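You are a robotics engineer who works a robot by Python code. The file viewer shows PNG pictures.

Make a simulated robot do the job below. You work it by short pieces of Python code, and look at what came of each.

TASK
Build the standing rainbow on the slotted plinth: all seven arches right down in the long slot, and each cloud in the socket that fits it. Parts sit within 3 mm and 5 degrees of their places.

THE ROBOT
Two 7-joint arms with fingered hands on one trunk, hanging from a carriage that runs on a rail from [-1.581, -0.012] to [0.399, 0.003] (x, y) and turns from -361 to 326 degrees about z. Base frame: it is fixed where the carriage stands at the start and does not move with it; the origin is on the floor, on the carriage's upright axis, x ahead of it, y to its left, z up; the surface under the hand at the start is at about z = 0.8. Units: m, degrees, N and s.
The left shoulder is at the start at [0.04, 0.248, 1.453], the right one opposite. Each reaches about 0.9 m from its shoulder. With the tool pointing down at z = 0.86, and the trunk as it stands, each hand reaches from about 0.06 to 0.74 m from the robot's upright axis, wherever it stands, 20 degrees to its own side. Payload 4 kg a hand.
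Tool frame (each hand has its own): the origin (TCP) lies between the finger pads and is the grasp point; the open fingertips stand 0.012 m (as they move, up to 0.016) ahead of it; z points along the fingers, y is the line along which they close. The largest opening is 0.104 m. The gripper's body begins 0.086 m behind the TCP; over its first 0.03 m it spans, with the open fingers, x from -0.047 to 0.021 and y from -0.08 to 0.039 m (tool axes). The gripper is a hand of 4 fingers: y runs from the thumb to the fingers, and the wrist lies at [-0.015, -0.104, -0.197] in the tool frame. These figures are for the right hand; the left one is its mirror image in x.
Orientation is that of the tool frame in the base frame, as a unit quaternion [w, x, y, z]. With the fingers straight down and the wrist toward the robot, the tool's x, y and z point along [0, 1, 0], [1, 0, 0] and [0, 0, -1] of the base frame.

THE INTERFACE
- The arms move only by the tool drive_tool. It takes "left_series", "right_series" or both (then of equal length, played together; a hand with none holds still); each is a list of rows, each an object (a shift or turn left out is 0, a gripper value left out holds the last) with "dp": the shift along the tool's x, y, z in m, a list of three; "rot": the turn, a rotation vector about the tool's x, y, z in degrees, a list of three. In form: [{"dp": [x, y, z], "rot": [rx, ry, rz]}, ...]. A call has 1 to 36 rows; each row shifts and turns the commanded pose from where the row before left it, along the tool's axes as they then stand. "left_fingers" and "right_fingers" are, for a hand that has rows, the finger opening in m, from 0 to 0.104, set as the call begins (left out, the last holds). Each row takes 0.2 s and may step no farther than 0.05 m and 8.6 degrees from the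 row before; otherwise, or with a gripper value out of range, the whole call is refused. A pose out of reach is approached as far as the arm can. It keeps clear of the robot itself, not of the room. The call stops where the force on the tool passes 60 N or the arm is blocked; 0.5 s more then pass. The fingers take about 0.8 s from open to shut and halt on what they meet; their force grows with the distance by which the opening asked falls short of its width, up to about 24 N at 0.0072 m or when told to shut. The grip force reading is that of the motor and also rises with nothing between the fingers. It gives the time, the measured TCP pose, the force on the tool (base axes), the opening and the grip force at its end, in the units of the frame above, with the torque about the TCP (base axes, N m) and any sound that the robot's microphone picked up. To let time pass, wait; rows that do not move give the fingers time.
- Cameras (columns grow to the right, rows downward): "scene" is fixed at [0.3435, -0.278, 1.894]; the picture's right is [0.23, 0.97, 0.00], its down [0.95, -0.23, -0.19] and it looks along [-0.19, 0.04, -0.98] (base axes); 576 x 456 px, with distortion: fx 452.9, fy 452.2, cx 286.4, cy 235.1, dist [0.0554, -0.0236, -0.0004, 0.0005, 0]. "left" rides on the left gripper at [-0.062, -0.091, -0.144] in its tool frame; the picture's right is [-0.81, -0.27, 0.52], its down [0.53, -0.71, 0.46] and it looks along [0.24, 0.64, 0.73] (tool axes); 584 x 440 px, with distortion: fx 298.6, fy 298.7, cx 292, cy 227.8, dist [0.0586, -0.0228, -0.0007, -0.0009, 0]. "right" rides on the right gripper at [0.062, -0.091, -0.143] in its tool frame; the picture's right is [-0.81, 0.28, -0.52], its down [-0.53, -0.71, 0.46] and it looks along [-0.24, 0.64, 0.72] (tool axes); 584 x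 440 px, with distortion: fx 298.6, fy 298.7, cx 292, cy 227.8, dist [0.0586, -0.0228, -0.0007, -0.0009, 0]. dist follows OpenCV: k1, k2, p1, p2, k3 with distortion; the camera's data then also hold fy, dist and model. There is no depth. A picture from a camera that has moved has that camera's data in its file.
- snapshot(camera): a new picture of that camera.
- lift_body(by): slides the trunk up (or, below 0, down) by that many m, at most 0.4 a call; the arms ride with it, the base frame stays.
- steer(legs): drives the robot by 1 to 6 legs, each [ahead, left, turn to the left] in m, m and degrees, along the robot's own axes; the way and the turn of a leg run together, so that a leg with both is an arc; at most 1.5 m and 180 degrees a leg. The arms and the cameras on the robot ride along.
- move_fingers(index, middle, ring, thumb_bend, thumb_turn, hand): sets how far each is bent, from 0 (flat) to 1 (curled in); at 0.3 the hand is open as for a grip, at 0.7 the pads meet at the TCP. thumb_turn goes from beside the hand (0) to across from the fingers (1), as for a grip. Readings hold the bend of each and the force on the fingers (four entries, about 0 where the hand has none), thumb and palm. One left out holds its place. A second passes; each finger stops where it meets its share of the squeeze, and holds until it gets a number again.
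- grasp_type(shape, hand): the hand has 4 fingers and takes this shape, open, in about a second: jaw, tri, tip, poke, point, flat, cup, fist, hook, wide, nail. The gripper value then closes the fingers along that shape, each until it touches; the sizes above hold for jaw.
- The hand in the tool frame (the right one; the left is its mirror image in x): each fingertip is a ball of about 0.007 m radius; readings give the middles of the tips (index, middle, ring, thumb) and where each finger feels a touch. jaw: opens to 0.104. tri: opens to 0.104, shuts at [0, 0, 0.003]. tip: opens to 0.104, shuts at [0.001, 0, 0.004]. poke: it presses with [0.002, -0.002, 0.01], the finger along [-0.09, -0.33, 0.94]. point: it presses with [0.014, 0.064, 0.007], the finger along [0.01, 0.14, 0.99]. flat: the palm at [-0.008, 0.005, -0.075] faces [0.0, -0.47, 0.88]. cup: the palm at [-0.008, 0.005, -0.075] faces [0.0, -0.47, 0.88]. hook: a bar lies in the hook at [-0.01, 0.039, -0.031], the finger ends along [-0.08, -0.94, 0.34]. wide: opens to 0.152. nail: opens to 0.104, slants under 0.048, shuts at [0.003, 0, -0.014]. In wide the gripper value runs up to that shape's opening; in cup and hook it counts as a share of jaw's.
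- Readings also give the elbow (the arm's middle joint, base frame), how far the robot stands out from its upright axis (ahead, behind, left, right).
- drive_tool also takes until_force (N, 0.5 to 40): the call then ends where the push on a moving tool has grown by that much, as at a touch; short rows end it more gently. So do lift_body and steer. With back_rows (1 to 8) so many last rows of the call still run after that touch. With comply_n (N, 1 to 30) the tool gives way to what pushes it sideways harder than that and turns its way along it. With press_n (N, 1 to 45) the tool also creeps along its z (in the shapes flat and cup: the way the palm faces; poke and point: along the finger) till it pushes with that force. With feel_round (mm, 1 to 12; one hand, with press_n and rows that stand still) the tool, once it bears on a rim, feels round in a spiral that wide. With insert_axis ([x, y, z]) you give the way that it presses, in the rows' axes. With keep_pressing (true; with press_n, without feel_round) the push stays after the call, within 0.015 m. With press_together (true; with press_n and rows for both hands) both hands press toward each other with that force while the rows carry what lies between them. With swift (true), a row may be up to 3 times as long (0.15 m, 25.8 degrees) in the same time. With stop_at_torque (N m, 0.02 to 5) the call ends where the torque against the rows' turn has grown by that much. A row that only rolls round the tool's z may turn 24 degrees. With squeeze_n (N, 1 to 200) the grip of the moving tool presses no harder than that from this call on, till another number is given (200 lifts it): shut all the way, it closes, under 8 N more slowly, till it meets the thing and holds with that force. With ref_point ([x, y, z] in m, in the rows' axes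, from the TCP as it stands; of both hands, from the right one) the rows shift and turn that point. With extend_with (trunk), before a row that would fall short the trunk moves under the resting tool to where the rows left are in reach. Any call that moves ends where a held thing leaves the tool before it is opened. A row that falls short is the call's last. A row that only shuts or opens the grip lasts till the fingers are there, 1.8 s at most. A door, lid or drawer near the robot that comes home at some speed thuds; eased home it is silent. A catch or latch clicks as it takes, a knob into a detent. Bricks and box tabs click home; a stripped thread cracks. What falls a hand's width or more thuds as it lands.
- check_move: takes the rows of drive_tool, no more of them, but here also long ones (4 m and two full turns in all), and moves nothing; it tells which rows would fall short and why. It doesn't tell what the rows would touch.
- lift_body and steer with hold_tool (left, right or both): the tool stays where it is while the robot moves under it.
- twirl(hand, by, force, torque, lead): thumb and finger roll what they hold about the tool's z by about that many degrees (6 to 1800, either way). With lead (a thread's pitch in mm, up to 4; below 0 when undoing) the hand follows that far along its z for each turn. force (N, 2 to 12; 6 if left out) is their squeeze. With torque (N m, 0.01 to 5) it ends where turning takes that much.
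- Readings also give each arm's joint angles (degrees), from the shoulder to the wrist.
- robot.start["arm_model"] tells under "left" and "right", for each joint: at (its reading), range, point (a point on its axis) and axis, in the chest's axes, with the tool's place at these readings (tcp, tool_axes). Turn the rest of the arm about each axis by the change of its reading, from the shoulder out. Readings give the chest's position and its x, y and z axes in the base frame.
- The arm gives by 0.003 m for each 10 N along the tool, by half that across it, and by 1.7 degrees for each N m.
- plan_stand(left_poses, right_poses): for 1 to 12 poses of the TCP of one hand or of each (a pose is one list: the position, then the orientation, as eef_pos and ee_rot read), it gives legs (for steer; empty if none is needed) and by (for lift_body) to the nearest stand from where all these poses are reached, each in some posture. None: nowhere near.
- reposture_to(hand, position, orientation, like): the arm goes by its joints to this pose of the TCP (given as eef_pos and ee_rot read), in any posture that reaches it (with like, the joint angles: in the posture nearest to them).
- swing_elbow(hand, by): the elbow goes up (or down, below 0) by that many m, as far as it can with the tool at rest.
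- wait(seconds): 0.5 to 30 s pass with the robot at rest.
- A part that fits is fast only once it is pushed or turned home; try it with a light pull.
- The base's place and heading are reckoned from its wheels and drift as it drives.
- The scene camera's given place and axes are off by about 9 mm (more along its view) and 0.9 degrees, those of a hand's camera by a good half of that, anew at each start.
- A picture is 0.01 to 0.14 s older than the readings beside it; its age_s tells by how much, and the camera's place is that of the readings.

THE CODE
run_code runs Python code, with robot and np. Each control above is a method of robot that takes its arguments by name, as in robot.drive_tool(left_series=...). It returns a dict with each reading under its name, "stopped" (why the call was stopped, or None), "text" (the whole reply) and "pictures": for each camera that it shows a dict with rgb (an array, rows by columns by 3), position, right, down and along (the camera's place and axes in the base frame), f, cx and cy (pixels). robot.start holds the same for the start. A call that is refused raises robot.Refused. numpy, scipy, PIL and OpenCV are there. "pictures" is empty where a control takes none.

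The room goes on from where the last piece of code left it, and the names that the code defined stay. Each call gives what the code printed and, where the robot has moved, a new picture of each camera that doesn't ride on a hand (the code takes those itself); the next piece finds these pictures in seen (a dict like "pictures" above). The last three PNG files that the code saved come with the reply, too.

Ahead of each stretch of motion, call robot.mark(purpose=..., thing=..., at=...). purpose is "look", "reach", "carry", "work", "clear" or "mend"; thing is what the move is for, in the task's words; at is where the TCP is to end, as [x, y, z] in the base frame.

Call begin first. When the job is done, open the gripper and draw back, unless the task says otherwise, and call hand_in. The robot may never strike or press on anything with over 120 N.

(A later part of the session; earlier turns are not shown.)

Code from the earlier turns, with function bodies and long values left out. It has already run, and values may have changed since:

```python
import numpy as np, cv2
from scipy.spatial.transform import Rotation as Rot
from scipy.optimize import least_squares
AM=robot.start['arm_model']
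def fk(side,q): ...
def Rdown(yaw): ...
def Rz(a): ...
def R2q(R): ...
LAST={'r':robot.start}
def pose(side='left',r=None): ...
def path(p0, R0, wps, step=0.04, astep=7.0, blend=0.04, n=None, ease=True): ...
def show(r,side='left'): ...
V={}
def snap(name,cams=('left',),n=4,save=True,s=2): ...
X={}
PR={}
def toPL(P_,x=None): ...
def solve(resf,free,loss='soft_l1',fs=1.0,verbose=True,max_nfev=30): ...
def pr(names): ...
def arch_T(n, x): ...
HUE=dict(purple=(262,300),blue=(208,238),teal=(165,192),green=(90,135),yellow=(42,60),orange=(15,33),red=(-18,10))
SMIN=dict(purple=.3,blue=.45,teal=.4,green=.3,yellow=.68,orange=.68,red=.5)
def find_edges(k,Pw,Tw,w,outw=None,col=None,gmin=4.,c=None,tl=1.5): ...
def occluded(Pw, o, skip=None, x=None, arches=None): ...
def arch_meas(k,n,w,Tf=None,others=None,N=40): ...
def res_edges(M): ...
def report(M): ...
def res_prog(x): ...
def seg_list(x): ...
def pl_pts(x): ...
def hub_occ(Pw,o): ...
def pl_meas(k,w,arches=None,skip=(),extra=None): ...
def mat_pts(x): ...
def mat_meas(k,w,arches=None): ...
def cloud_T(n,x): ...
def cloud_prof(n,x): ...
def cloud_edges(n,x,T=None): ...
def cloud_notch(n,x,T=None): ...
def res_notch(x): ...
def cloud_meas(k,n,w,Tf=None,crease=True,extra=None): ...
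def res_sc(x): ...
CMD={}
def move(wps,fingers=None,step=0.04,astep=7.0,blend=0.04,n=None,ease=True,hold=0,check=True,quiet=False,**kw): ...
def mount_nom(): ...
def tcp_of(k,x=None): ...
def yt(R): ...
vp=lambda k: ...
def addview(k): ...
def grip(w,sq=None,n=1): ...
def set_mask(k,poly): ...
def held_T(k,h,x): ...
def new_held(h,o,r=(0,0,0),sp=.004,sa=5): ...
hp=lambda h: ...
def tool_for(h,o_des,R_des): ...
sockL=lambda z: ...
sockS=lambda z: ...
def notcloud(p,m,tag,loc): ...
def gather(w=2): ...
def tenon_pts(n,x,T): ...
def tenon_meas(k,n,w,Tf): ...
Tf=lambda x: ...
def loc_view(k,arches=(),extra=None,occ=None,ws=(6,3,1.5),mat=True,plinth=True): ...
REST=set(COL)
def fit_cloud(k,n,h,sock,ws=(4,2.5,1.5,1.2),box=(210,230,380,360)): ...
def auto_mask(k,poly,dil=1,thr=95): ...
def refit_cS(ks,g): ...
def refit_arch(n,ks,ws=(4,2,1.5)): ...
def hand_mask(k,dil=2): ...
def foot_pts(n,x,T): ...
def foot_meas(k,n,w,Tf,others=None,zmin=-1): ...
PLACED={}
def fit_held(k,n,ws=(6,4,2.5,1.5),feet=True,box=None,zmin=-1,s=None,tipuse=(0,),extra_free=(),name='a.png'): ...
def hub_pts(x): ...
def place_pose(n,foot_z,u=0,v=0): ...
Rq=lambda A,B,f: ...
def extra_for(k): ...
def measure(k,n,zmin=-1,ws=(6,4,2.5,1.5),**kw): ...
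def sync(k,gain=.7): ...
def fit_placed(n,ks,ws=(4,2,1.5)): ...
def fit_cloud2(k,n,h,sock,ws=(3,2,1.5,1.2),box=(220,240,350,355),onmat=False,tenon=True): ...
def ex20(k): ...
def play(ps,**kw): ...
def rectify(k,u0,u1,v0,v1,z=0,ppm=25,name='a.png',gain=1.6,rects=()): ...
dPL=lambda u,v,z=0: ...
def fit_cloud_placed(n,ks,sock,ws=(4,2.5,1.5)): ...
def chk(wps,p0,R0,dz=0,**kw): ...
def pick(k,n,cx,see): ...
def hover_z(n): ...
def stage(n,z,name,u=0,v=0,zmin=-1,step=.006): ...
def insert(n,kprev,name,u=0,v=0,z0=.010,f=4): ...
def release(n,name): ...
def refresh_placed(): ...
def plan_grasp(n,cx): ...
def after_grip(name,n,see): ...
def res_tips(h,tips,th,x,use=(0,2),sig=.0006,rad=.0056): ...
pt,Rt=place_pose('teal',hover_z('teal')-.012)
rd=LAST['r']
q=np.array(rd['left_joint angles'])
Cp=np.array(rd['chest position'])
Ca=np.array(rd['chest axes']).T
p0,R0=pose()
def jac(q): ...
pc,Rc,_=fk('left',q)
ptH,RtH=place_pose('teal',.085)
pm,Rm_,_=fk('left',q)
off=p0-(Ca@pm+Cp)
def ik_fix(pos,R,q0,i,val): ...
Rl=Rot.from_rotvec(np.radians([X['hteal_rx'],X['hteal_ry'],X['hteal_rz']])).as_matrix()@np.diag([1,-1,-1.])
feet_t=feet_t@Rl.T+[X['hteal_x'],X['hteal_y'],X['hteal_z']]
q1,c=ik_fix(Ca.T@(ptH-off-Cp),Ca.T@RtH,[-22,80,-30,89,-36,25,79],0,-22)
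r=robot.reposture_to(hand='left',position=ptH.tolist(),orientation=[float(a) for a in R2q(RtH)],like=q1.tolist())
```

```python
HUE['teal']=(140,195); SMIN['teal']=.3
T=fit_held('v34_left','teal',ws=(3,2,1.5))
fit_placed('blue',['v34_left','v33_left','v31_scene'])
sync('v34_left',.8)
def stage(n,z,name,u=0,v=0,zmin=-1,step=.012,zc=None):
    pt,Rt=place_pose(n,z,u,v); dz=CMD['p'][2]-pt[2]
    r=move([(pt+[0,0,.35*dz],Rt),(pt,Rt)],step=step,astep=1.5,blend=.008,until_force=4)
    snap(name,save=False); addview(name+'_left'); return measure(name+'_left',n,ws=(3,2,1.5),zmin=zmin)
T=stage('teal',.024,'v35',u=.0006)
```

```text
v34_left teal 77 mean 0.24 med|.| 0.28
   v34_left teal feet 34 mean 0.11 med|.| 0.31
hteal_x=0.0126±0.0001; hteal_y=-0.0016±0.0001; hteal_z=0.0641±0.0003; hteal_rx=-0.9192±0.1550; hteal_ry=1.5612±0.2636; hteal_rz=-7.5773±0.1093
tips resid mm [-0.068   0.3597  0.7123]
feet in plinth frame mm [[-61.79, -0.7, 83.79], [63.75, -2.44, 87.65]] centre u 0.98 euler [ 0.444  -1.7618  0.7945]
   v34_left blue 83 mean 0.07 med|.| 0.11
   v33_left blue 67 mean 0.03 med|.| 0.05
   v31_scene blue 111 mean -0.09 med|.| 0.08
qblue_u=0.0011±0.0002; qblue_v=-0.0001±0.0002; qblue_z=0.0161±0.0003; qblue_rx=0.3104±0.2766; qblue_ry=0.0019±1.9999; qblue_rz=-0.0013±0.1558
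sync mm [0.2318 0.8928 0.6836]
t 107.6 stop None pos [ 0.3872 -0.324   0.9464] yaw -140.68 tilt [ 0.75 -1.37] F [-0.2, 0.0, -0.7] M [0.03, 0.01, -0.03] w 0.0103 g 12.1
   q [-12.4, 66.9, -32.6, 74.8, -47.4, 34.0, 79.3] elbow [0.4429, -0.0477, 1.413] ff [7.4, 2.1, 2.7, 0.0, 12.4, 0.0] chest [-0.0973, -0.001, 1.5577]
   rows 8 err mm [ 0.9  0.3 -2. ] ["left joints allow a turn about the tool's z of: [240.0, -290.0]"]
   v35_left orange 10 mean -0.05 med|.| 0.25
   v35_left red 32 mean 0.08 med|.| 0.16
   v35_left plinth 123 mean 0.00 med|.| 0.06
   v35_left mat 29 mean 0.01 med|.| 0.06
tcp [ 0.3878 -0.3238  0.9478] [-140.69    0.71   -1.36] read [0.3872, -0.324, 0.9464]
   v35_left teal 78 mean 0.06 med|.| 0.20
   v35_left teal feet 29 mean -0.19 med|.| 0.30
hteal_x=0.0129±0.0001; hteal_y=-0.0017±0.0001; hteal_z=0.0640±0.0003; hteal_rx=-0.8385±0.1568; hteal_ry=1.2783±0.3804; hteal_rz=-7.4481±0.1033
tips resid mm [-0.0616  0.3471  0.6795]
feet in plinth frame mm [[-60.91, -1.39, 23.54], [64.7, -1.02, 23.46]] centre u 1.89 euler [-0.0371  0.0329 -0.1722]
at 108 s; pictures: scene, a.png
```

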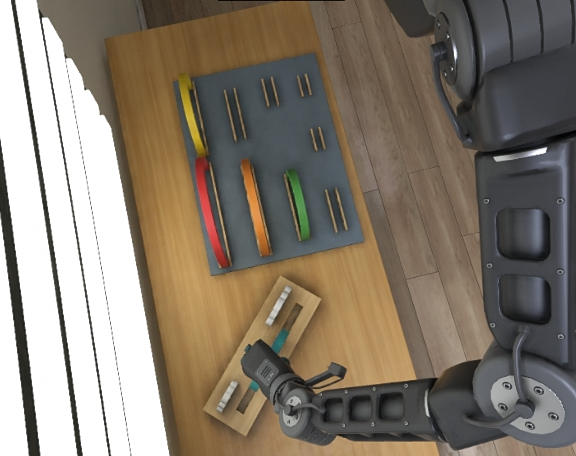

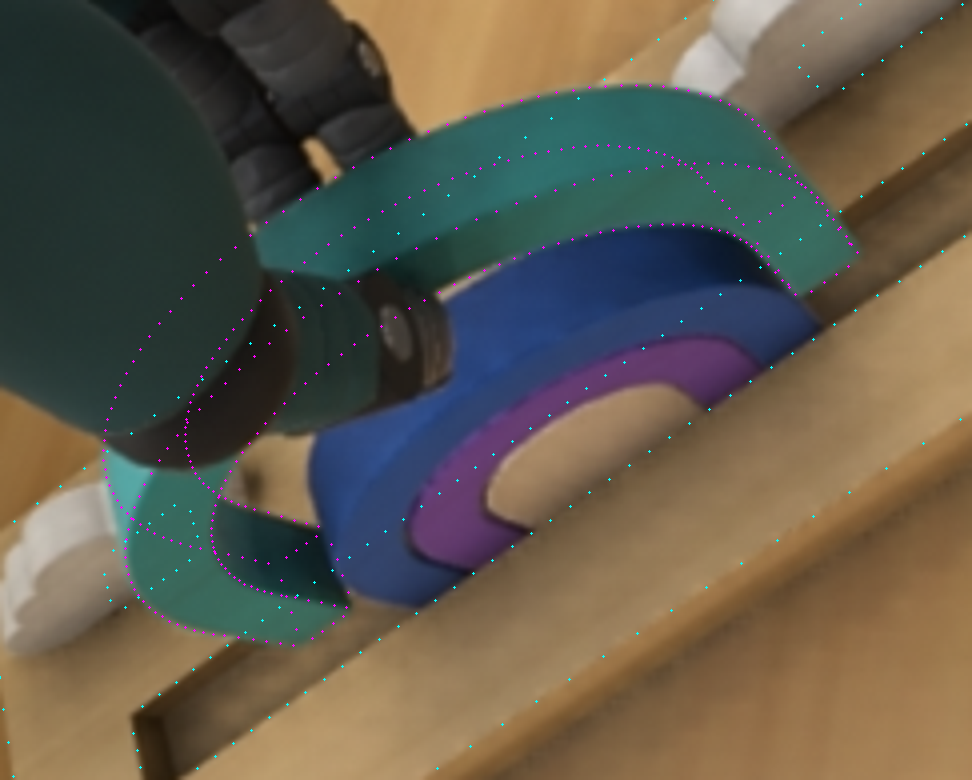

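```python
def shape_fit(n,ks,free,sig=(.0004,.0004,.001,.0003),ws=(2,1.5)):
    h='h'+n; keep={f:(X[f],PR[f]) for f in free}
    for f,s in zip(free,sig): PR[f]=(X[f],s)
    oth={m:arch_T(m,X) for m in REST}; oth.update(PLACED)
    for w in ws:
        M=[]
        for k in ks:
            Tf=lambda x,k=k:held_T(k,h,x); M+=[arch_meas(k,n,w,Tf=Tf,others=oth,N=70),foot_meas(k,n,w,Tf,oth)]
        re=res_edges(M); solve(lambda x:np.r_[re(x),res_tips(h,V[ks[-1]]['rd']['left_fingertips'],0,x,use=(0,),sig=.0012)],hp(h)+free,loss='cauchy',fs=1.2)
    report(M); pr(hp(h)+free); T=held_T(ks[-1],h,X)
    print('feet',(toPL(np.array([[sx*(X[n+'_Ro']-.007),0,-X['leg']] for sx in(-1,1)])@T[1].T+T[0])*1e3).round(2).tolist())
    return keep,M
keep,M=shape_fit('teal',['v34_left','v35_left'],['teal_Ro','teal_Ri','leg','th'])
e=M[0]; rr=res_edges([e])(X)*e['sig']; print(np.c_[e['m'],rr].round(2)[::2].tolist())
e=M[1]; rr=res_edges([e])(X)*e['sig']; print(np.c_[e['m'],rr].round(2).tolist())
```

```text
v34_left teal 78 mean 0.11 med|.| 0.14
   v34_left teal feet 35 mean 0.05 med|.| 0.10
   v35_left teal 80 mean -0.08 med|.| 0.21
   v35_left teal feet 30 mean -0.28 med|.| 0.22
hteal_x=0.0125±0.0003; hteal_y=-0.0020±0.0004; hteal_z=0.0642±0.0008; hteal_rx=-0.3644±0.1620; hteal_ry=0.7267±0.2494; hteal_rz=-7.2848±0.0811; teal_Ro=0.0699±0.0003; teal_Ri=0.0558±0.0002; leg=0.0269±0.0005; th=0.0171±0.0001
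feet [[-61.59, -2.2, 25.65], [64.3, -1.46, 24.44]]
[[256.48, 282.16, -0.49], [306.75, 256.14, 0.11], [316.07, 253.19, 0.13], [325.1, 250.75, -0.01], [333.81, 249.18, 0.03], [342.04, 248.28, 0.08], [349.71, 247.74, -0.17], [356.75, 248.27, 0.01], [363.1, 249.19, -0.01], [368.76, 250.62, -0.09], [373.66, 252.61, -0.1], [377.77, 255.12, -0.07], [244.6, 384.74, 0.36], [239.79, 383.91, 0.17], [235.4, 382.53, 0.06], [231.62, 380.46, 0.21], [228.33, 378.09, 0.16], [225.85, 375.06, 0.37], [224.07, 371.65, 0.51], [397.09, 277.01, -0.35], [250.83, 353.18, 0.12], [247.48, 351.75, 0.15], [243.09, 361.99, 0.77], [242.94, 358.47, 0.63], [245.18, 350.8, -0.14], [303.54, 297.56, -0.0], [311.1, 294.07, -0.05], [318.61, 290.89, 0.04], [326.02, 288.13, 0.16], [333.41, 286.42, -0.31], [340.25, 284.21, 0.25], [346.9, 283.11, 0.18], [353.1, 282.41, 0.21], [358.83, 282.27, 0.16], [364.04, 282.48, 0.24], [368.68, 283.27, 0.19], [372.78, 284.29, 0.34], [376.2, 285.96, 0.2], [379.0, 287.92, 0.12]]
[[404.13, 286.95, -0.1], [402.64, 285.05, -0.02], [401.27, 282.98, -0.15], [399.79, 280.9, -0.19], [398.24, 278.78, -0.2], [389.98, 299.44, 0.2], [388.26, 297.84, 0.02], [386.65, 296.05, 0.06], [384.92, 294.27, -0.01], [383.21, 292.38, 0.03], [381.53, 290.36, 0.16], [393.79, 298.32, 0.33], [396.93, 296.33, 0.2], [400.0, 294.19, 0.24], [403.09, 292.06, 0.26], [263.66, 387.61, 0.16], [260.54, 387.29, 0.05], [257.36, 386.81, 0.08], [254.08, 386.42, 0.01], [250.68, 386.25, -0.3], [247.27, 385.52, -0.04], [270.23, 358.36, -0.07], [267.3, 357.71, 0.08], [264.33, 356.93, 0.1], [261.31, 356.01, 0.01], [258.2, 355.15, -0.01], [254.95, 354.47, 0.18], [273.28, 362.79, 0.19], [274.69, 366.64, 0.11], [276.17, 370.54, -0.04], [277.43, 374.61, 0.09], [276.17, 380.44, 0.15], [273.59, 382.4, 0.05], [270.92, 384.23, 0.11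], [268.33, 386.16, 0.02]]
at 108 s; pictures: none, as the robot has not moved
```

```python
for f,(v,p_) in keep.items(): X[f]=v; PR[f]=p_
LEG_REST=X['leg']; X['leg']=.0278; X['th']=.0173
def arch_T(n,x):
    R=Rz(x[n+'_a'])@Rot.from_euler('x',x[n+'_tilt'],degrees=True).as_matrix()
    return np.array([x[n+'_x'],x[n+'_y'],x['mz']])+R@[0,0,LEG_REST],R
T=fit_held('v35_left','teal',ws=(2,1.5))
T=insert('teal','v35_left','v36',u=.0005,v=-.0001)
```

```text
v35_left teal 79 mean 0.02 med|.| 0.20
   v35_left teal feet 29 mean -0.21 med|.| 0.31
hteal_x=0.0127±0.0001; hteal_y=-0.0019±0.0001; hteal_z=0.0640±0.0003; hteal_rx=-0.5829±0.1550; hteal_ry=1.0380±0.3895; hteal_rz=-7.3705±0.1026
tips resid mm [-0.1032  0.2938  0.6076]
feet in plinth frame mm [[-61.13, -1.84, 24.56], [64.47, -1.29, 24.0]] centre u 1.67 euler [ 0.2323  0.2567 -0.2507]
sync mm [ 1.2261  0.3663 -0.1064]
t 110.9 stop stopped in row 14 (left hand): the force on the tool changed by as much as was asked; the commanded pose now lies on the row's line, as far along as the tool got pos [ 0.3848 -0.3245  0.9108] yaw -140.68 tilt [ 0.7  -1.47] F [0.8, 1.3, 0.5] M [0.02, -0.02, 0.0] w 0.01 g 11.8
   q [-7.6, 60.0, -34.8, 66.2, -49.9, 36.4, 76.2] elbow [0.4246, -0.0563, 1.3792] ff [7.2, 2.7, 2.0, 0.0, 12.3, 0.0] chest [-0.0964, 0.0004, 1.556]
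   rows 14 err mm [-1.  -0.9  4.8] ["left joints allow a turn about the tool's z of: [240.0, -270.0]", "stopped in row 14 (left hand): the force on the tool changed by as much as was asked; the commanded pose now lies on the row's line, as far along as the tool got"]
   v36_left orange 6 mean -0.21 med|.| 0.14
   v36_left red 24 mean 0.07 med|.| 0.22
   v36_left plinth 122 mean -0.01 med|.| 0.07
   v36_left mat 27 mean 0.03 med|.| 0.08
tcp [ 0.3852 -0.3244  0.9115] [-140.71    0.75   -1.42] read [0.3848, -0.3245, 0.9108]
   v36_left teal 68 mean -0.12 med|.| 0.09
   v36_left teal feet 9 mean -0.20 med|.| 0.17
hteal_x=0.0128±0.0002; hteal_y=-0.0025±0.0003; hteal_z=0.0636±0.0003; hteal_rx=0.4502±0.3374; hteal_ry=1.2254±1.4201; hteal_rz=-7.2666±0.1814
tips resid mm [0.717  1.446  0.5665]
feet in plinth frame mm [[-62.42, -1.0, -11.55], [63.18, -0.17, -11.7]] centre u 0.38 euler [ 1.296   0.0675 -0.3801]
at 111 s; pictures: scene, a.png
```

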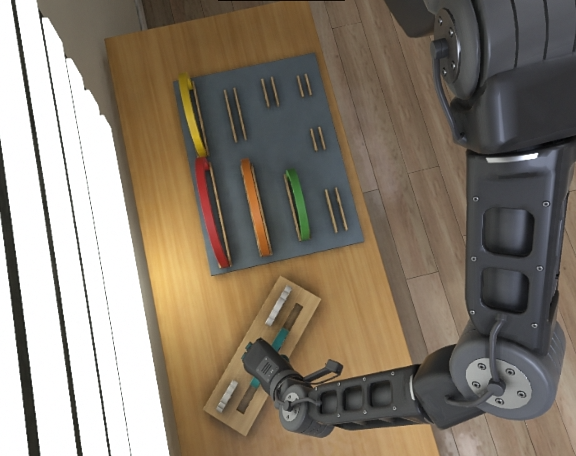

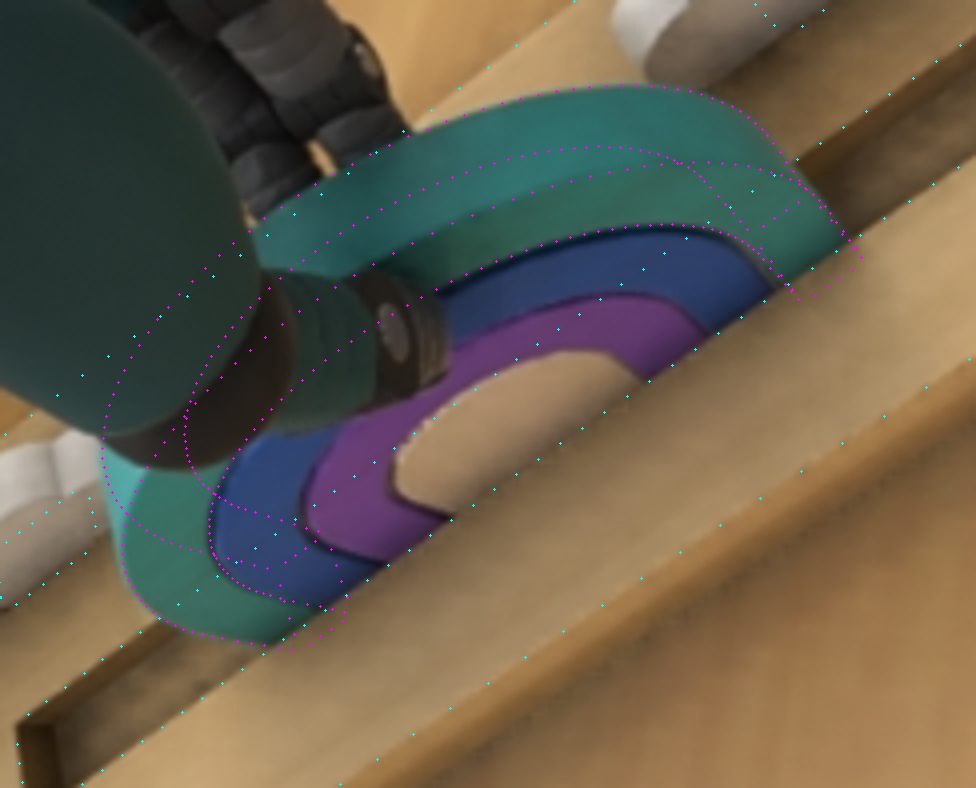

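```python
release('teal','v37')
rg=np.array(AM['left']['range']); 
def jac_a(q):
    m=AM['left']; T=np.eye(4); ax=[];pts=[]
    for i in range(7):
        a=np.array(m['axis'][i]);a=a/np.linalg.norm(a);p=np.array(m['point'][i]); ax.append(T[:3,:3]@a); pts.append(T[:3,:3]@p+T[:3,3])
        R=Rot.from_rotvec(a*np.radians(q[i]-m['at'][i])).as_matrix(); M=np.eye(4);M[:3,:3]=R;M[:3,3]=p-R@p;T=T@M
    P_=T[:3,:3]@np.array(m['tcp'])+T[:3,3]; R_=T[:3,:3]@np.array(m['tool_axes']).T
    return P_,R_,np.array([np.r_[np.cross(a,P_-p),a] for a,p in zip(ax,pts)]).T
def sim(q,wps,cz,kn=0.,qn=None,step=.01):
    q=np.array(q,float); C=np.array([-0.0973,-0.001,cz]); p,R,_=jac_a(q); ps=path(Ca@p+C,Ca@R,wps,step=step,astep=step*170,blend=.035,ease=False); Q=[]
    qn=rg.mean(1) if qn is None else qn
    for P_,R_ in ps:
        for it in range(2):
            p,R,J=jac_a(q); e=np.r_[Ca.T@(P_-C)-p,Rot.from_matrix(Ca.T@R_@R.T).as_rotvec()]; Jp=J.T@np.linalg.inv(J@J.T+1e-5*np.eye(6))
            q=q+np.degrees(Jp@e)+(np.eye(7)-Jp@J)@(kn*(qn-q))
        Q.append(q.copy())
    return np.array(Q)
Rd=Rdown
tests=[([24.5,0.6,-99.7,69.2,-13.8,-67.9,100.3],[([-.219,-.286,1.007],Rd(-96.7)),([-.139,-.286,1.075],Rd(-96.7)),([.15,-.29,1.078],Rd(-114)),([.357,-.32,1.034],Rd(-140))],1.558,[-66.7,102.2,0.4,98.2,23.6,18.1,35.2]),
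 ([-11.6,1.6,-69.3,89.6,-43.8,-74.8,78.1],[([-.214,-.192,.95],Rd(-89.6)),([-.12,-.215,.995],Rd(-89.6)),([.13,-.24,.995],Rd(-96.5)),([.326,-.306,.995],Rd(-135.4)),([.386,-.326,.962],Rd(-135.4)),([.386,-.326,.932],Rd(-135.4))],1.455,[63.3,89.3,-120.8,93.8,-9.6,20.5,63.2]),
 ([6.5,63.1,-59.8,61.8,-25.6,32.3,60.8],[([.389,-.324,.945],Rd(-140.8)),([.3,-.3,1.0],Rd(-140.8)),([.05,-.28,1.005],Rd(-108)),([-.147,-.29,1.0],Rd(-94)),([-.217,-.29,.966],Rd(-94)),([-.217,-.29,.936],Rd(-94))],1.558,[26.3,2.5,-98.5,76.6,-11.9,-74.7,99.5]),
 ([-38.6,37.7,-47.2,100.5,118.8,42.0,-82.0],[([.085,-.1,.942],Rd(-94)),([.2,-.125,.99],Rd(-102.6)),([.369,-.293,.995],Rd(-137)),([.389,-.323,.953],Rd(-137))],1.557,[-1.2,74.1,-54.8,77.2,-15.9,26.5,59.0])]
for q_,w_,cz_,qe in tests:
    print('real',qe)
    for kn in(0,.003,.01,.03): Q=sim(q_,w_,cz_,kn); print('  ',kn,Q[-1].round(0),'maxJ2',Q[:,1].max().round(0))
```

```text
t 112.5 stop None pos [ 0.3847 -0.3246  0.9108] yaw -140.68 tilt [ 0.7  -1.47] F [0.2, 0.4, -0.1] M [0.01, 0.0, 0.04] w 0.0494 g 0.1
   q [-7.6, 60.0, -34.7, 66.2, -49.8, 36.4, 76.1] elbow [0.4246, -0.0563, 1.3792] ff [0.0, 0.0, 0.1, 0.1, 0.0, 0.0] chest [-0.0964, 0.0004, 1.5561]
   tips [[-0.006, 0.0322, 0.0034], [0.0117, 0.0323, 0.0044], [0.0274, 0.0315, 0.0015], [0.0005, -0.0329, 0.0025]] []
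   v37_left orange 7 mean -0.30 med|.| 0.25
   v37_left red 24 mean 0.07 med|.| 0.18
   v37_left plinth 119 mean 0.01 med|.| 0.07
   v37_left mat 26 mean 0.04 med|.| 0.07
tcp [ 0.3852 -0.3245  0.9115] [-140.7     0.73   -1.39] read [0.3847, -0.3246, 0.9108]
   v37_left teal 82 mean -0.05 med|.| 0.11
qteal_u=0.0005±0.0002; qteal_v=-0.0005±0.0003; qteal_z=0.0158±0.0003; qteal_rx=0.3006±0.3202; qteal_ry=0.0025±1.9999; qteal_rz=-0.1525±0.1511
sync mm [0.3692 0.0259 0.6719]
real [-66.7, 102.2, 0.4, 98.2, 23.6, 18.1, 35.2]
   0 [ -32.   87.  -23.   98.  155.  -20. -107.] maxJ2 91.0
   0.003 [-68.  99.   3.  98.  14.  19.  42.] maxJ2 99.0
   0.01 [-67. 100.   2.  98.  19.  19.  39.] maxJ2 100.0
   0.03 [ -86.   92.   27.   98.  169.  -19. -118.] maxJ2 92.0
real [63.3, 89.3, -120.8, 93.8, -9.6, 20.5, 63.2]
   0 [ 134.   95. -187.   94.  -26.   22.   76.] maxJ2 105.0
   0.003 [ 132.  106. -176.   94.  -53.   28.   95.] maxJ2 116.0
   0.01 [ 105.   88. -164.   94.   -3.   20.   59.] maxJ2 115.0
   0.03 [-37.  47.  19.  94.  90. -53. -73.] maxJ2 77.0
real [26.3, 2.5, -98.5, 76.6, -11.9, -74.7, 99.5]
   0 [ 21.   3. -92.  78. -17. -74.  94.] maxJ2 83.0
   0.003 [ 11.   3. -80.  78. -26. -71.  85.] maxJ2 83.0
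   0.01 [ -2.  -2. -63.  78. -39. -64.  73.] maxJ2 83.0
   0.03 [-12.  -8. -50.  78. -49. -56.  64.] maxJ2 83.0
real [-1.2, 74.1, -54.8, 77.2, -15.9, 26.5, 59.0]
   0 [ -0.  74. -55.  78. -22.  25.  65.] maxJ2 87.0
   0.003 [  1.  75. -57.  78. -20.  25.  64.] maxJ2 87.0
   0.01 [  4.  75. -61.  78. -17.  25.  62.] maxJ2 88.0
   0.03 [  8.  76. -66.  78. -14.  25.  60.] maxJ2 88.0
at 113 s; pictures: scene
```

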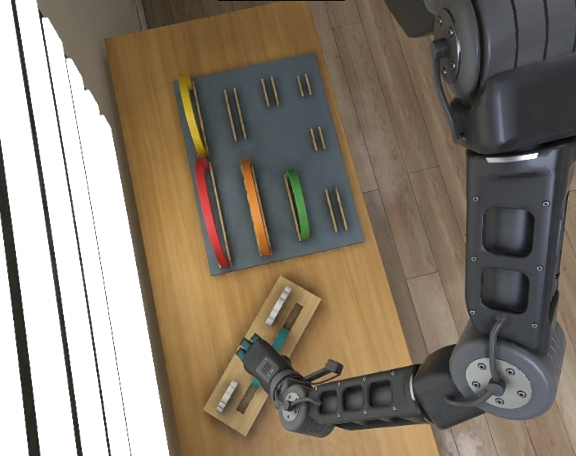

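```python
def swing(q,dz):
    q=np.array(q,float); p0_,R0_,pts=fk('left',q); z0=pts[3][2]
    for it in range(400):
        p,R,J=jac_a(q); nv=np.linalg.svd(J)[2][-1]
        s=np.sign((fk('left',q+.1*nv)[2][3][2]-fk('left',q)[2][3][2])*dz); q=q+s*nv*1.0
        p,R,J=jac_a(q); q=q+np.degrees(np.linalg.pinv(J)@np.r_[p0_-p,Rot.from_matrix(R0_@R.T).as_rotvec()])
        if (fk('left',q)[2][3][2]-z0)/dz>=1: break
    return q
GP={n:plan_grasp(n,.008) for n in('green','yellow','orange','red')}
PP={n:place_pose(n,-.012) for n in GP}
def reach_wps(n,p0,R0):
    g,Rg=GP[n]; top=dict(green=.985,yellow=1.01,orange=1.01,red=1.02)[n]
    if n=='yellow': return [(p0+[0,0,.04],R0),(np.r_[p0[:2]+[-.09,-.01],top],R0),(np.array([.05,-.37,top+.005]),Rq(R0,Rg,.7)),(np.r_[g[:2]+[.07,0],top],Rg),(g+[0,0,.065],Rg),(g+[0,0,.038],Rg)]
    return [(p0+[0,0,.04],R0),(np.r_[p0[:2]+.25*(g-p0)[:2],top],Rq(R0,Rg,.15)),(np.r_[g[:2]+.15*(p0-g)[:2],top],Rg),(g+[0,0,.058],Rg),(g+[0,0,.036],Rg)]
def carry_wps(n,p0,R0):
    zf=hover_z(n); pt,Rt=place_pose(n,zf-.015); hi=place_pose(n,zf+.018)[0][2]
    if n=='yellow':
        return [(p0+[0,0,.06],R0),(p0+[0,.09,.10],R0),(np.array([-.08,-.2,hi]),R0),(np.array([.17,-.2,hi]),Rq(R0,Rt,.35)),(np.r_[pt[:2]+[-.02,.025],hi],Rt),(pt+[0,0,.02],Rt),(pt,Rt)]
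    return [(p0+[0,0,.07],R0),(np.r_[p0[:2]+.3*(pt-p0)[:2],hi],Rq(R0,Rt,.15)),(np.r_[pt[:2]+.1*(p0-pt)[:2],hi],Rt),(pt+[0,0,.02],Rt),(pt,Rt)]
def run_all(czs,sw):
    q=np.array(LAST['r']['left_joint angles']); cz=1.556
    if sw: q=swing(q,sw); print('swing to',q.round(0))
    for n,czn in zip(GP,czs):
        cz=czn; C=np.array([-0.0973,-0.001,cz]); p,R,_=jac_a(q); p0=Ca@p+C; R0=Ca@R
        Q1=sim(q,reach_wps(n,p0,R0)+[GP[n]],cz,.001); Q2=sim(Q1[-1],carry_wps(n,*GP[n])+[PP[n]],cz,.001); q=Q2[-1]; Q=np.r_[Q1,Q2]
        print('  ',n,cz,'pick',Q1[-1].round(0),'place',q.round(0),'maxJ2 %.0f minJ4 %.0f maxJ4 %.0f margin %.0f min|J6| place %.0f'%(Q[:,1].max(),Q[:,3].min(),Q[:,3].max(),np.minimum(Q-rg[:,0],rg[:,1]-Q).min(),np.abs(Q2[-10:,5]).min()))
for czs,sw in[((1.556,)*4,0),((1.60,1.60,1.64,1.64),0),((1.556,)*4,-.06),((1.556,)*4,-.1),((1.595,)*4,-.06),((1.595,1.595,1.64,1.64),-.05)]:
    print(czs,sw); run_all(czs,sw)
```

```text
green tips off band middle mm [-2.5 -2.  -2.6  2.7] [ 0.055  -0.1897  0.9128] [-96.37   0.     0.  ]
yellow tips off band middle mm [-2.6 -1.9 -2.4  2.5] [-0.2265 -0.3881  0.9287] [-96.59   0.     0.  ]
orange tips off band middle mm [-2.4 -1.7 -2.2  2.5] [ 0.0392 -0.2896  0.9447] [-96.47   0.     0.  ]
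red tips off band middle mm [-2.5 -1.6 -2.1  2.4] [ 0.0284 -0.3893  0.9604] [-96.49   0.     0.  ]
(1.556, 1.556, 1.556, 1.556) 0
   green 1.556 pick [-12.  45. -69. 107. -40. -54.  93.] place [  -8.   65.  -39.   71. -220.  -31.  253.] maxJ2 93 minJ4 69 maxJ4 132 margin -84 min|J6| place 25
   yellow 1.556 pick [   2.  -13.  -46.   65. -400.  -51.  418.] place [-171.  107.  113.   75. -377.   27.  420.] maxJ2 107 minJ4 65 maxJ4 140 margin -255 min|J6| place 24
   orange 1.556 pick [-183.  137.  116.  108. -384.  -55.  439.] place [-183.  106.  130.   79. -388.   27.  429.] maxJ2 137 minJ4 77 maxJ4 138 margin -267 min|J6| place 23
   red 1.556 pick [-169.  141.  115.  102. -550.   54.  611.] place [-273.   58.  183.   82. -474.  -39.  551.] maxJ2 141 minJ4 81 maxJ4 134 margin -439 min|J6| place 34
(1.6, 1.6, 1.64, 1.64) 0
   green 1.6 pick [-12.  40. -68.  97. -44. -49.  97.] place [-11.  47. -15.  59. -68.  44.  77.] maxJ2 83 minJ4 59 maxJ4 123 margin 21 min|J6| place 39
   yellow 1.6 pick [  -3.  -27.  -20.   51. -244.   34.  234.] place [-137.  116.   62.   64. -153.  -31.  211.] maxJ2 116 minJ4 51 maxJ4 131 margin -80 min|J6| place 24
   orange 1.64 pick [-211.  187.  175.   89. -193.   22.  183.] place [-191.  137.  170.   56.  -74.   47.   77.] maxJ2 187 minJ4 56 maxJ4 123 margin -158 min|J6| place 44
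   red 1.64 pick [-197.  184.  170.   83. -194.   31.  191.] place [-194.  138.  176.   61.  -81.   49.   81.] maxJ2 184 minJ4 59 maxJ4 122 margin -155 min|J6| place 49
(1.556, 1.556, 1.556, 1.556) -0.06
swing to [-16.  42.  -0.  66. -85.  52.  86.]
   green 1.556 pick [ -52.  -15.   -0.  107. -172.   19.  153.] place [-20.  37.  10.  71. -93.  56.  88.] maxJ2 48 minJ4 69 maxJ4 132 margin -11 min|J6| place 56
   yellow 1.556 pick [ -12.  -36.  -10.   65. -245.   31.  216.] place [-21.  59. -15.  75. -62.  38.  85.] maxJ2 77 minJ4 65 maxJ4 140 margin -81 min|J6| place 33
   orange 1.556 pick [ -35.   10.  -19.  108. -200.   38.  207.] place [-26.  56.  -6.  79. -70.  41.  90.] maxJ2 82 minJ4 77 maxJ4 138 margin -36 min|J6| place 40
   red 1.556 pick [ -20.    5.  -18.  102. -192.   46.  199.] place [-27.  41.  13.  82. -92.  57.  95.] maxJ2 73 minJ4 81 maxJ4 134 margin -28 min|J6| place 57
(1.556, 1.556, 1.556, 1.556) -0.1
swing to [ -14.   28.   19.   66. -106.   65.   84.]
   green 1.556 pick [ -51.  -25.    7.  107. -156.   22.  128.] place [ -16.   26.   24.   71. -108.   67.   86.] maxJ2 29 minJ4 69 maxJ4 132 margin -8 min|J6| place 67
   yellow 1.556 pick [ -12.  -50.   11.   65. -257.   19.  206.] place [-23.  51.  -4.  75. -76.  45.  89.] maxJ2 60 minJ4 65 maxJ4 140 margin -93 min|J6| place 44
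   orange 1.556 pick [ -39.   -7.   -8.  108. -192.   34.  181.] place [-24.  40.  12.  79. -93.  57.  93.] maxJ2 65 minJ4 77 maxJ4 138 margin -28 min|J6| place 57
   red 1.556 pick [ -23.  -11.   -6.  102. -191.   43.  177.] place [ -21.   27.   26.   82. -108.   70.   93.] maxJ2 42 minJ4 81 maxJ4 134 margin -27 min|J6| place 70
(1.595, 1.595, 1.595, 1.595) -0.06
swing to [-16.  42.  -0.  66. -85.  52.  86.]
   green 1.595 pick [ -47.  -15.    2.   98. -167.   15.  148.] place [-13.  34.   8.  61. -93.  56.  81.] maxJ2 46 minJ4 61 maxJ4 124 margin -6 min|J6| place 56
   yellow 1.595 pick [  -6.  -40.    4.   53. -261.   23.  225.] place [-151.  113.   85.   65. -173.  -29.  223.] maxJ2 113 minJ4 53 maxJ4 132 margin -97 min|J6| place 24
   orange 1.595 pick [-210.  167.  157.  100. -204.   34.  216.] place [-302.   64.  221.   69.   42.   32.   23.] maxJ2 167 minJ4 68 maxJ4 131 margin -236 min|J6| place 24
   red 1.595 pick [-354.   34.  300.   94.  -13.  -48.   69.] place [-325.   73.  260.   73.  187.  -26. -136.] maxJ2 97 minJ4 72 maxJ4 129 margin -297 min|J6| place 23
(1.595, 1.595, 1.64, 1.64) -0.05
swing to [-16.  45.  -5.  66. -80.  50.  85.]
   green 1.595 pick [ -47.  -14.    1.   98. -170.   15.  153.] place [-14.  36.   5.  61. -90.  54.  81.] maxJ2 51 minJ4 61 maxJ4 124 margin -9 min|J6| place 54
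   yellow 1.595 pick [  -6.  -38.   -0.   53. -258.   25.  226.] place [-149.  113.   81.   65. -169.  -29.  221.] maxJ2 113 minJ4 53 maxJ4 132 margin -94 min|J6| place 24
   orange 1.64 pick [-210.  180.  168.   89. -201.   24.  200.] place [-187.  129.  151.   56.  -55.   40.   72.] maxJ2 180 minJ4 56 maxJ4 123 margin -161 min|J6| place 33
   red 1.64 pick [-136.  150.   64.   83.   -9.  -50.  114.] place [-127.  122.   41.   61.   47.   36.   22.] maxJ2 150 minJ4 59 maxJ4 122 margin -127 min|J6| place 27
at 113 s; pictures: none, as the robot has not moved
```

```python
def lift(by):
    z0=LAST['r']['chest position'][2]; r=robot.lift_body(by=by); LAST['r']=r; show(r)
    CMD['p']=CMD['p']+[0,0,r['chest position'][2]-z0]; return r
robot.mark(purpose='clear',thing='teal arch',at=(CMD['p']+[0,0,.045]).tolist())
lift(.045)
g,Rg=plan_grasp('green',.008)
p0,R0=CMD['p'],CMD['R']
wps=[(np.r_[p0[:2]+.25*(g-p0)[:2],.985],Rq(R0,Rg,.2)),(np.r_[g[:2]+.15*(p0-g)[:2],.985],Rg),(g+[0,0,.058],Rg),(g+[0,0,.036],Rg)]
Q=sim(LAST['r']['left_joint angles'],wps,LAST['r']['chest position'][2],.001); print(Q[-1].round(0),Q[:,1].max())
robot.mark(purpose='reach',thing='green arch',at=g.tolist())
r=move(wps,fingers=.05,step=.04,blend=.03,hold=1)
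if r: snap('v38'); addview('v38_left'); snap('v38',('scene',),save=False)
```

```text
t 113.7 stop None pos [ 0.3848 -0.3251  0.9552] yaw -140.68 tilt [ 0.7  -1.47] F [-0.2, 0.6, -1.2] M [0.0, -0.01, 0.0] w 0.0494 g 0.0
   q [-8.0, 59.8, -33.9, 66.4, -50.6, 36.6, 76.5] elbow [0.4217, -0.053, 1.4209] ff [0.1, 0.0, 0.1, 0.0, 0.0, 0.0] chest [-0.0962, -0.0008, 1.6012]
green tips off band middle mm [-2.5 -2.  -2.6  2.7] [ 0.055  -0.1897  0.9128] [-96.37   0.     0.  ]
[-13.  44. -68. 105. -41. -53.  93.] 73.02248507840977
t 116.6 stop None pos [ 0.0545 -0.1907  0.9482] yaw -96.54 tilt [-0.36 -0.32] F [0.2, 0.4, -0.2] M [0.0, 0.01, 0.0] w 0.0494 g 0.0
   q [-14.1, 43.6, -66.2, 104.2, -41.8, -51.5, 92.9] elbow [0.356, -0.0032, 1.3551] ff [0.1, 0.1, 0.0, 0.0, 0.1, 0.1] chest [-0.0966, -0.0005, 1.6035]
   rows 13 err mm [-0.5 -1.  -0.6] ["left joints allow a turn about the tool's z of: [110.0, -150.0]"]
at 117 s; pictures: scene, v38_left.png
```

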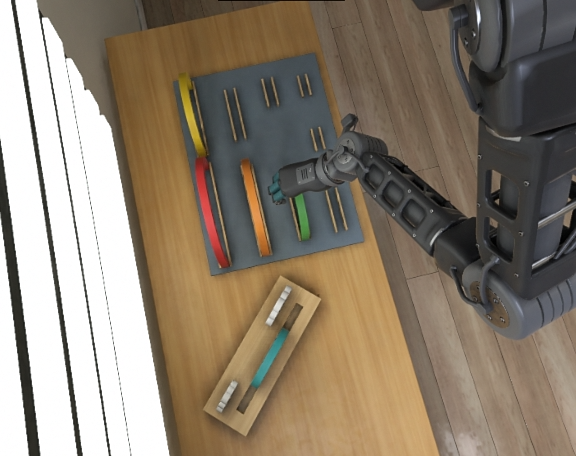

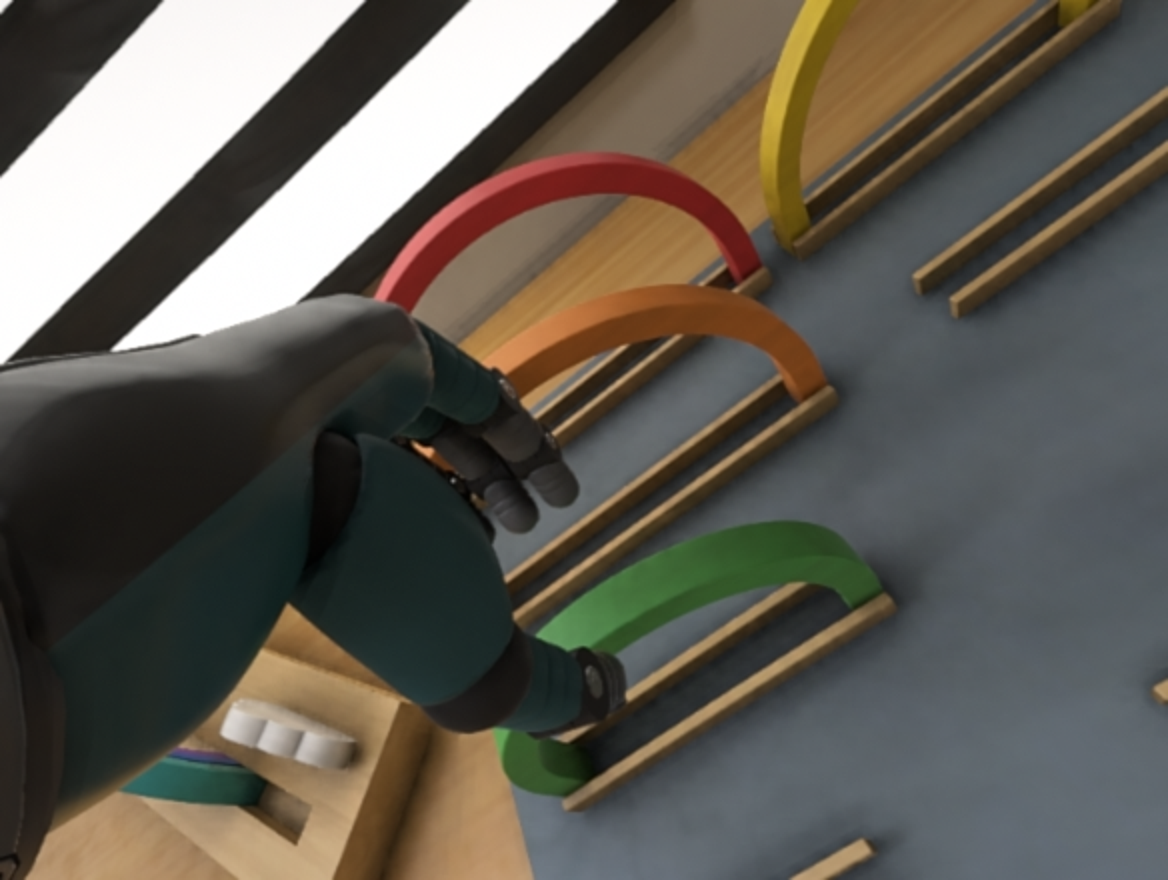

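```python
HUE['green']=(75,140)
r=pick('v38_left','green',.008,('yellow','orange','red'))
if r:
    after_grip('v39','green',('yellow','orange','red'))
    sync('v39_left',.5)
    wps=carry_wps('green',CMD['p'],CMD['R'])
    for kn in(0,.002,.01):
        Q=sim(LAST['r']['left_joint angles'],wps,LAST['r']['chest position'][2],kn); print(Q[-1].round(0),Q[:,1].max())
    print([w[0] for w in wps])
```

```text
v38_left yellow 21 mean -0.08 med|.| 0.11
   v38_left orange 29 mean -0.01 med|.| 0.09
   v38_left red 41 mean -0.03 med|.| 0.11
   v38_left mat 13 mean 0.05 med|.| 0.04
tcp [ 0.0552 -0.1906  0.948 ] [-96.4   -0.19  -0.22] read [0.0545, -0.1907, 0.9482]
   v38_left green 49 mean -0.04 med|.| 0.31
   v2_left green 46 mean -0.00 med|.| 0.10
   v1_left green 29 mean -0.19 med|.| 0.15
   v6_scene green 75 mean -0.08 med|.| 0.11
green shift [ 0.     -0.0002  0.0359 -0.0703]
fit in this view 49 0.3085678406018178
sync mm [ 0.2508 -0.5793 -0.6762]
green tips off band middle mm [-2.5 -2.  -2.6  2.7] [ 0.0551 -0.1899  0.9128] [-96.33   0.     0.  ]
t 117.9 stop None pos [ 0.0561 -0.1914  0.9121] yaw -96.31 tilt [-0.22  0.24] F [0.7, -0.2, -0.3] M [-0.01, -0.02, 0.03] w 0.0494 g 0.2
   q [-12.7, 39.6, -66.9, 95.7, -44.7, -48.4, 96.3] elbow [0.3369, -0.0028, 1.3381] ff [0.0, 0.0, 0.0, 0.0, 0.1, 0.1] chest [-0.0966, -0.0005, 1.6031]
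   rows 5 err mm [ 1.  -1.5 -0.7] ["left joints allow a turn about the tool's z of: [320.0, -150.0]"]
t 120.4 stop None pos [ 0.056  -0.1912  0.9124] yaw -96.31 tilt [-0.22  0.13] F [-0.7, -0.2, 0.7] M [-0.03, 0.0, -0.03] w 0.0085 g 12.1
   q [-12.7, 39.7, -66.9, 95.8, -44.6, -48.4, 96.3] elbow [0.3385, -0.0013, 1.3366] ff [7.6, 4.0, 1.4, 0.0, 12.9, 0.0] chest [-0.0967, -0.0005, 1.603]
   tips [[-0.007, 0.0094, 0.0049], [0.0117, 0.0084, 0.0045], [0.0282, 0.0075, -0.0006], [-0.0004, -0.0178, 0.0023]] []
   v39_left yellow 15 mean 0.03 med|.| 0.10
   v39_left orange 29 mean 0.02 med|.| 0.10
   v39_left red 36 mean -0.03 med|.| 0.13
   v39_left mat 12 mean -0.12 med|.| 0.18
tcp [ 0.0557 -0.1912  0.9124] [-96.43  -0.24   0.26] read [0.056, -0.1912, 0.9124]
   v39_left green 89 mean -0.03 med|.| 0.12
hgreen_x=0.0069±0.0002; hgreen_y=-0.0042±0.0003; hgreen_z=0.0787±0.0002; hgreen_rx=0.5147±0.2915; hgreen_ry=-0.0281±2.9958; hgreen_rz=-6.0806±0.1125
tips resid mm [-0.4888  0.0026  0.4061]
feet in plinth frame mm [[-396.99, 175.18, -25.85], [-281.66, 68.69, -25.22]] centre u -339.32 euler [ 0.2444 -0.2291 42.7172]
[ 0.0634 -0.1882  0.8337] [ 0.2444 -0.2291 -0.3457]
sync mm [ 0.3374 -0.9238 -0.2878]
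[-26.  58.  -7.  79. -68.  41.  89.] 82.59887721015528
[-24.  62. -14.  79. -60.  37.  86.] 82.19527367218444
[-12.  72. -38.  79. -36.  29.  74.] 80.34327698755152
[array([ 0.0555, -0.1907,  0.9825]), array([ 0.1551, -0.2318,  1.0408]), array([ 0.3542, -0.3139,  1.0408]), array([ 0.3874, -0.3276,  1.0278]), array([ 0.3874, -0.3276,  1.0078])]
at 120 s; pictures: scene, a.png
```

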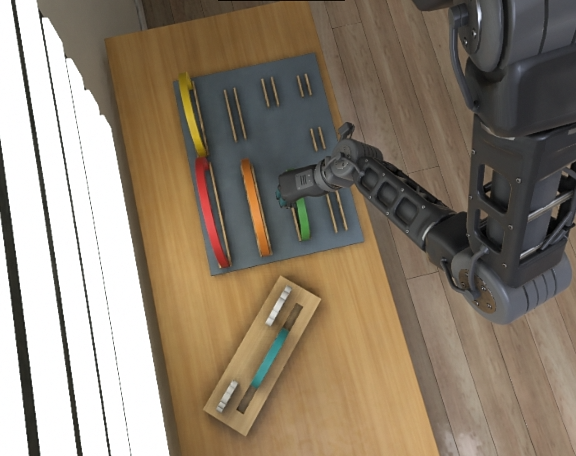

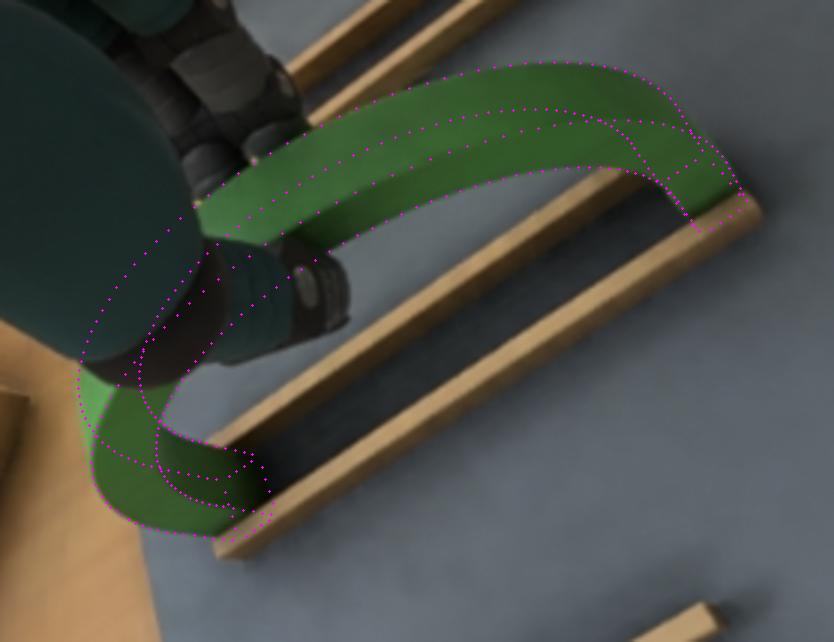

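```python
robot.mark(purpose='carry',thing='green arch',at=place_pose('green',-.012)[0].tolist())
r=move(wps,step=.038,blend=.03,hold=1)
if r:
    snap('v40'); addview('v40_left'); T=measure('v40_left','green')
```

```text
t 124.5 stop None pos [ 0.3857 -0.3268  1.0088] yaw -138.93 tilt [-0.46  0.09] F [0.8, -0.1, -0.9] M [0.01, 0.0, 0.01] w 0.0079 g 12.3
   q [-25.2, 60.8, -11.4, 79.4, -62.7, 37.4, 87.7] elbow [0.4324, -0.0094, 1.4398] ff [8.2, 3.8, 1.2, 0.1, 13.3, 0.1] chest [-0.097, -0.0013, 1.6013]
   rows 16 err mm [-1.7  0.8  1. ] ["left joints allow a turn about the tool's z of: [230.0, -30.0]"]
   v40_left orange 27 mean -0.14 med|.| 0.31
   v40_left red 64 mean 0.07 med|.| 0.17
   v40_left plinth 133 mean -0.00 med|.| 0.06
   v40_left mat 29 mean 0.04 med|.| 0.11
tcp [ 0.3866 -0.3259  1.0093] [-138.94   -0.39    0.05] read [0.3857, -0.3268, 1.0088]
   v40_left green 88 mean 0.07 med|.| 0.20
   v40_left green feet 34 mean -0.03 med|.| 0.23
hgreen_x=0.0076±0.0001; hgreen_y=-0.0043±0.0001; hgreen_z=0.0792±0.0002; hgreen_rx=0.4265±0.1123; hgreen_ry=0.4545±0.2126; hgreen_rz=-5.0994±0.0759
tips resid mm [-0.0777  0.1532  0.7655]
feet in plinth frame mm [[-79.35, -1.93, 70.16], [77.61, 0.21, 71.51]] centre u -0.87 euler [ 0.0143 -0.4909 -0.7786]
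at 124 s; pictures: scene, v40_left.png, a.png
```

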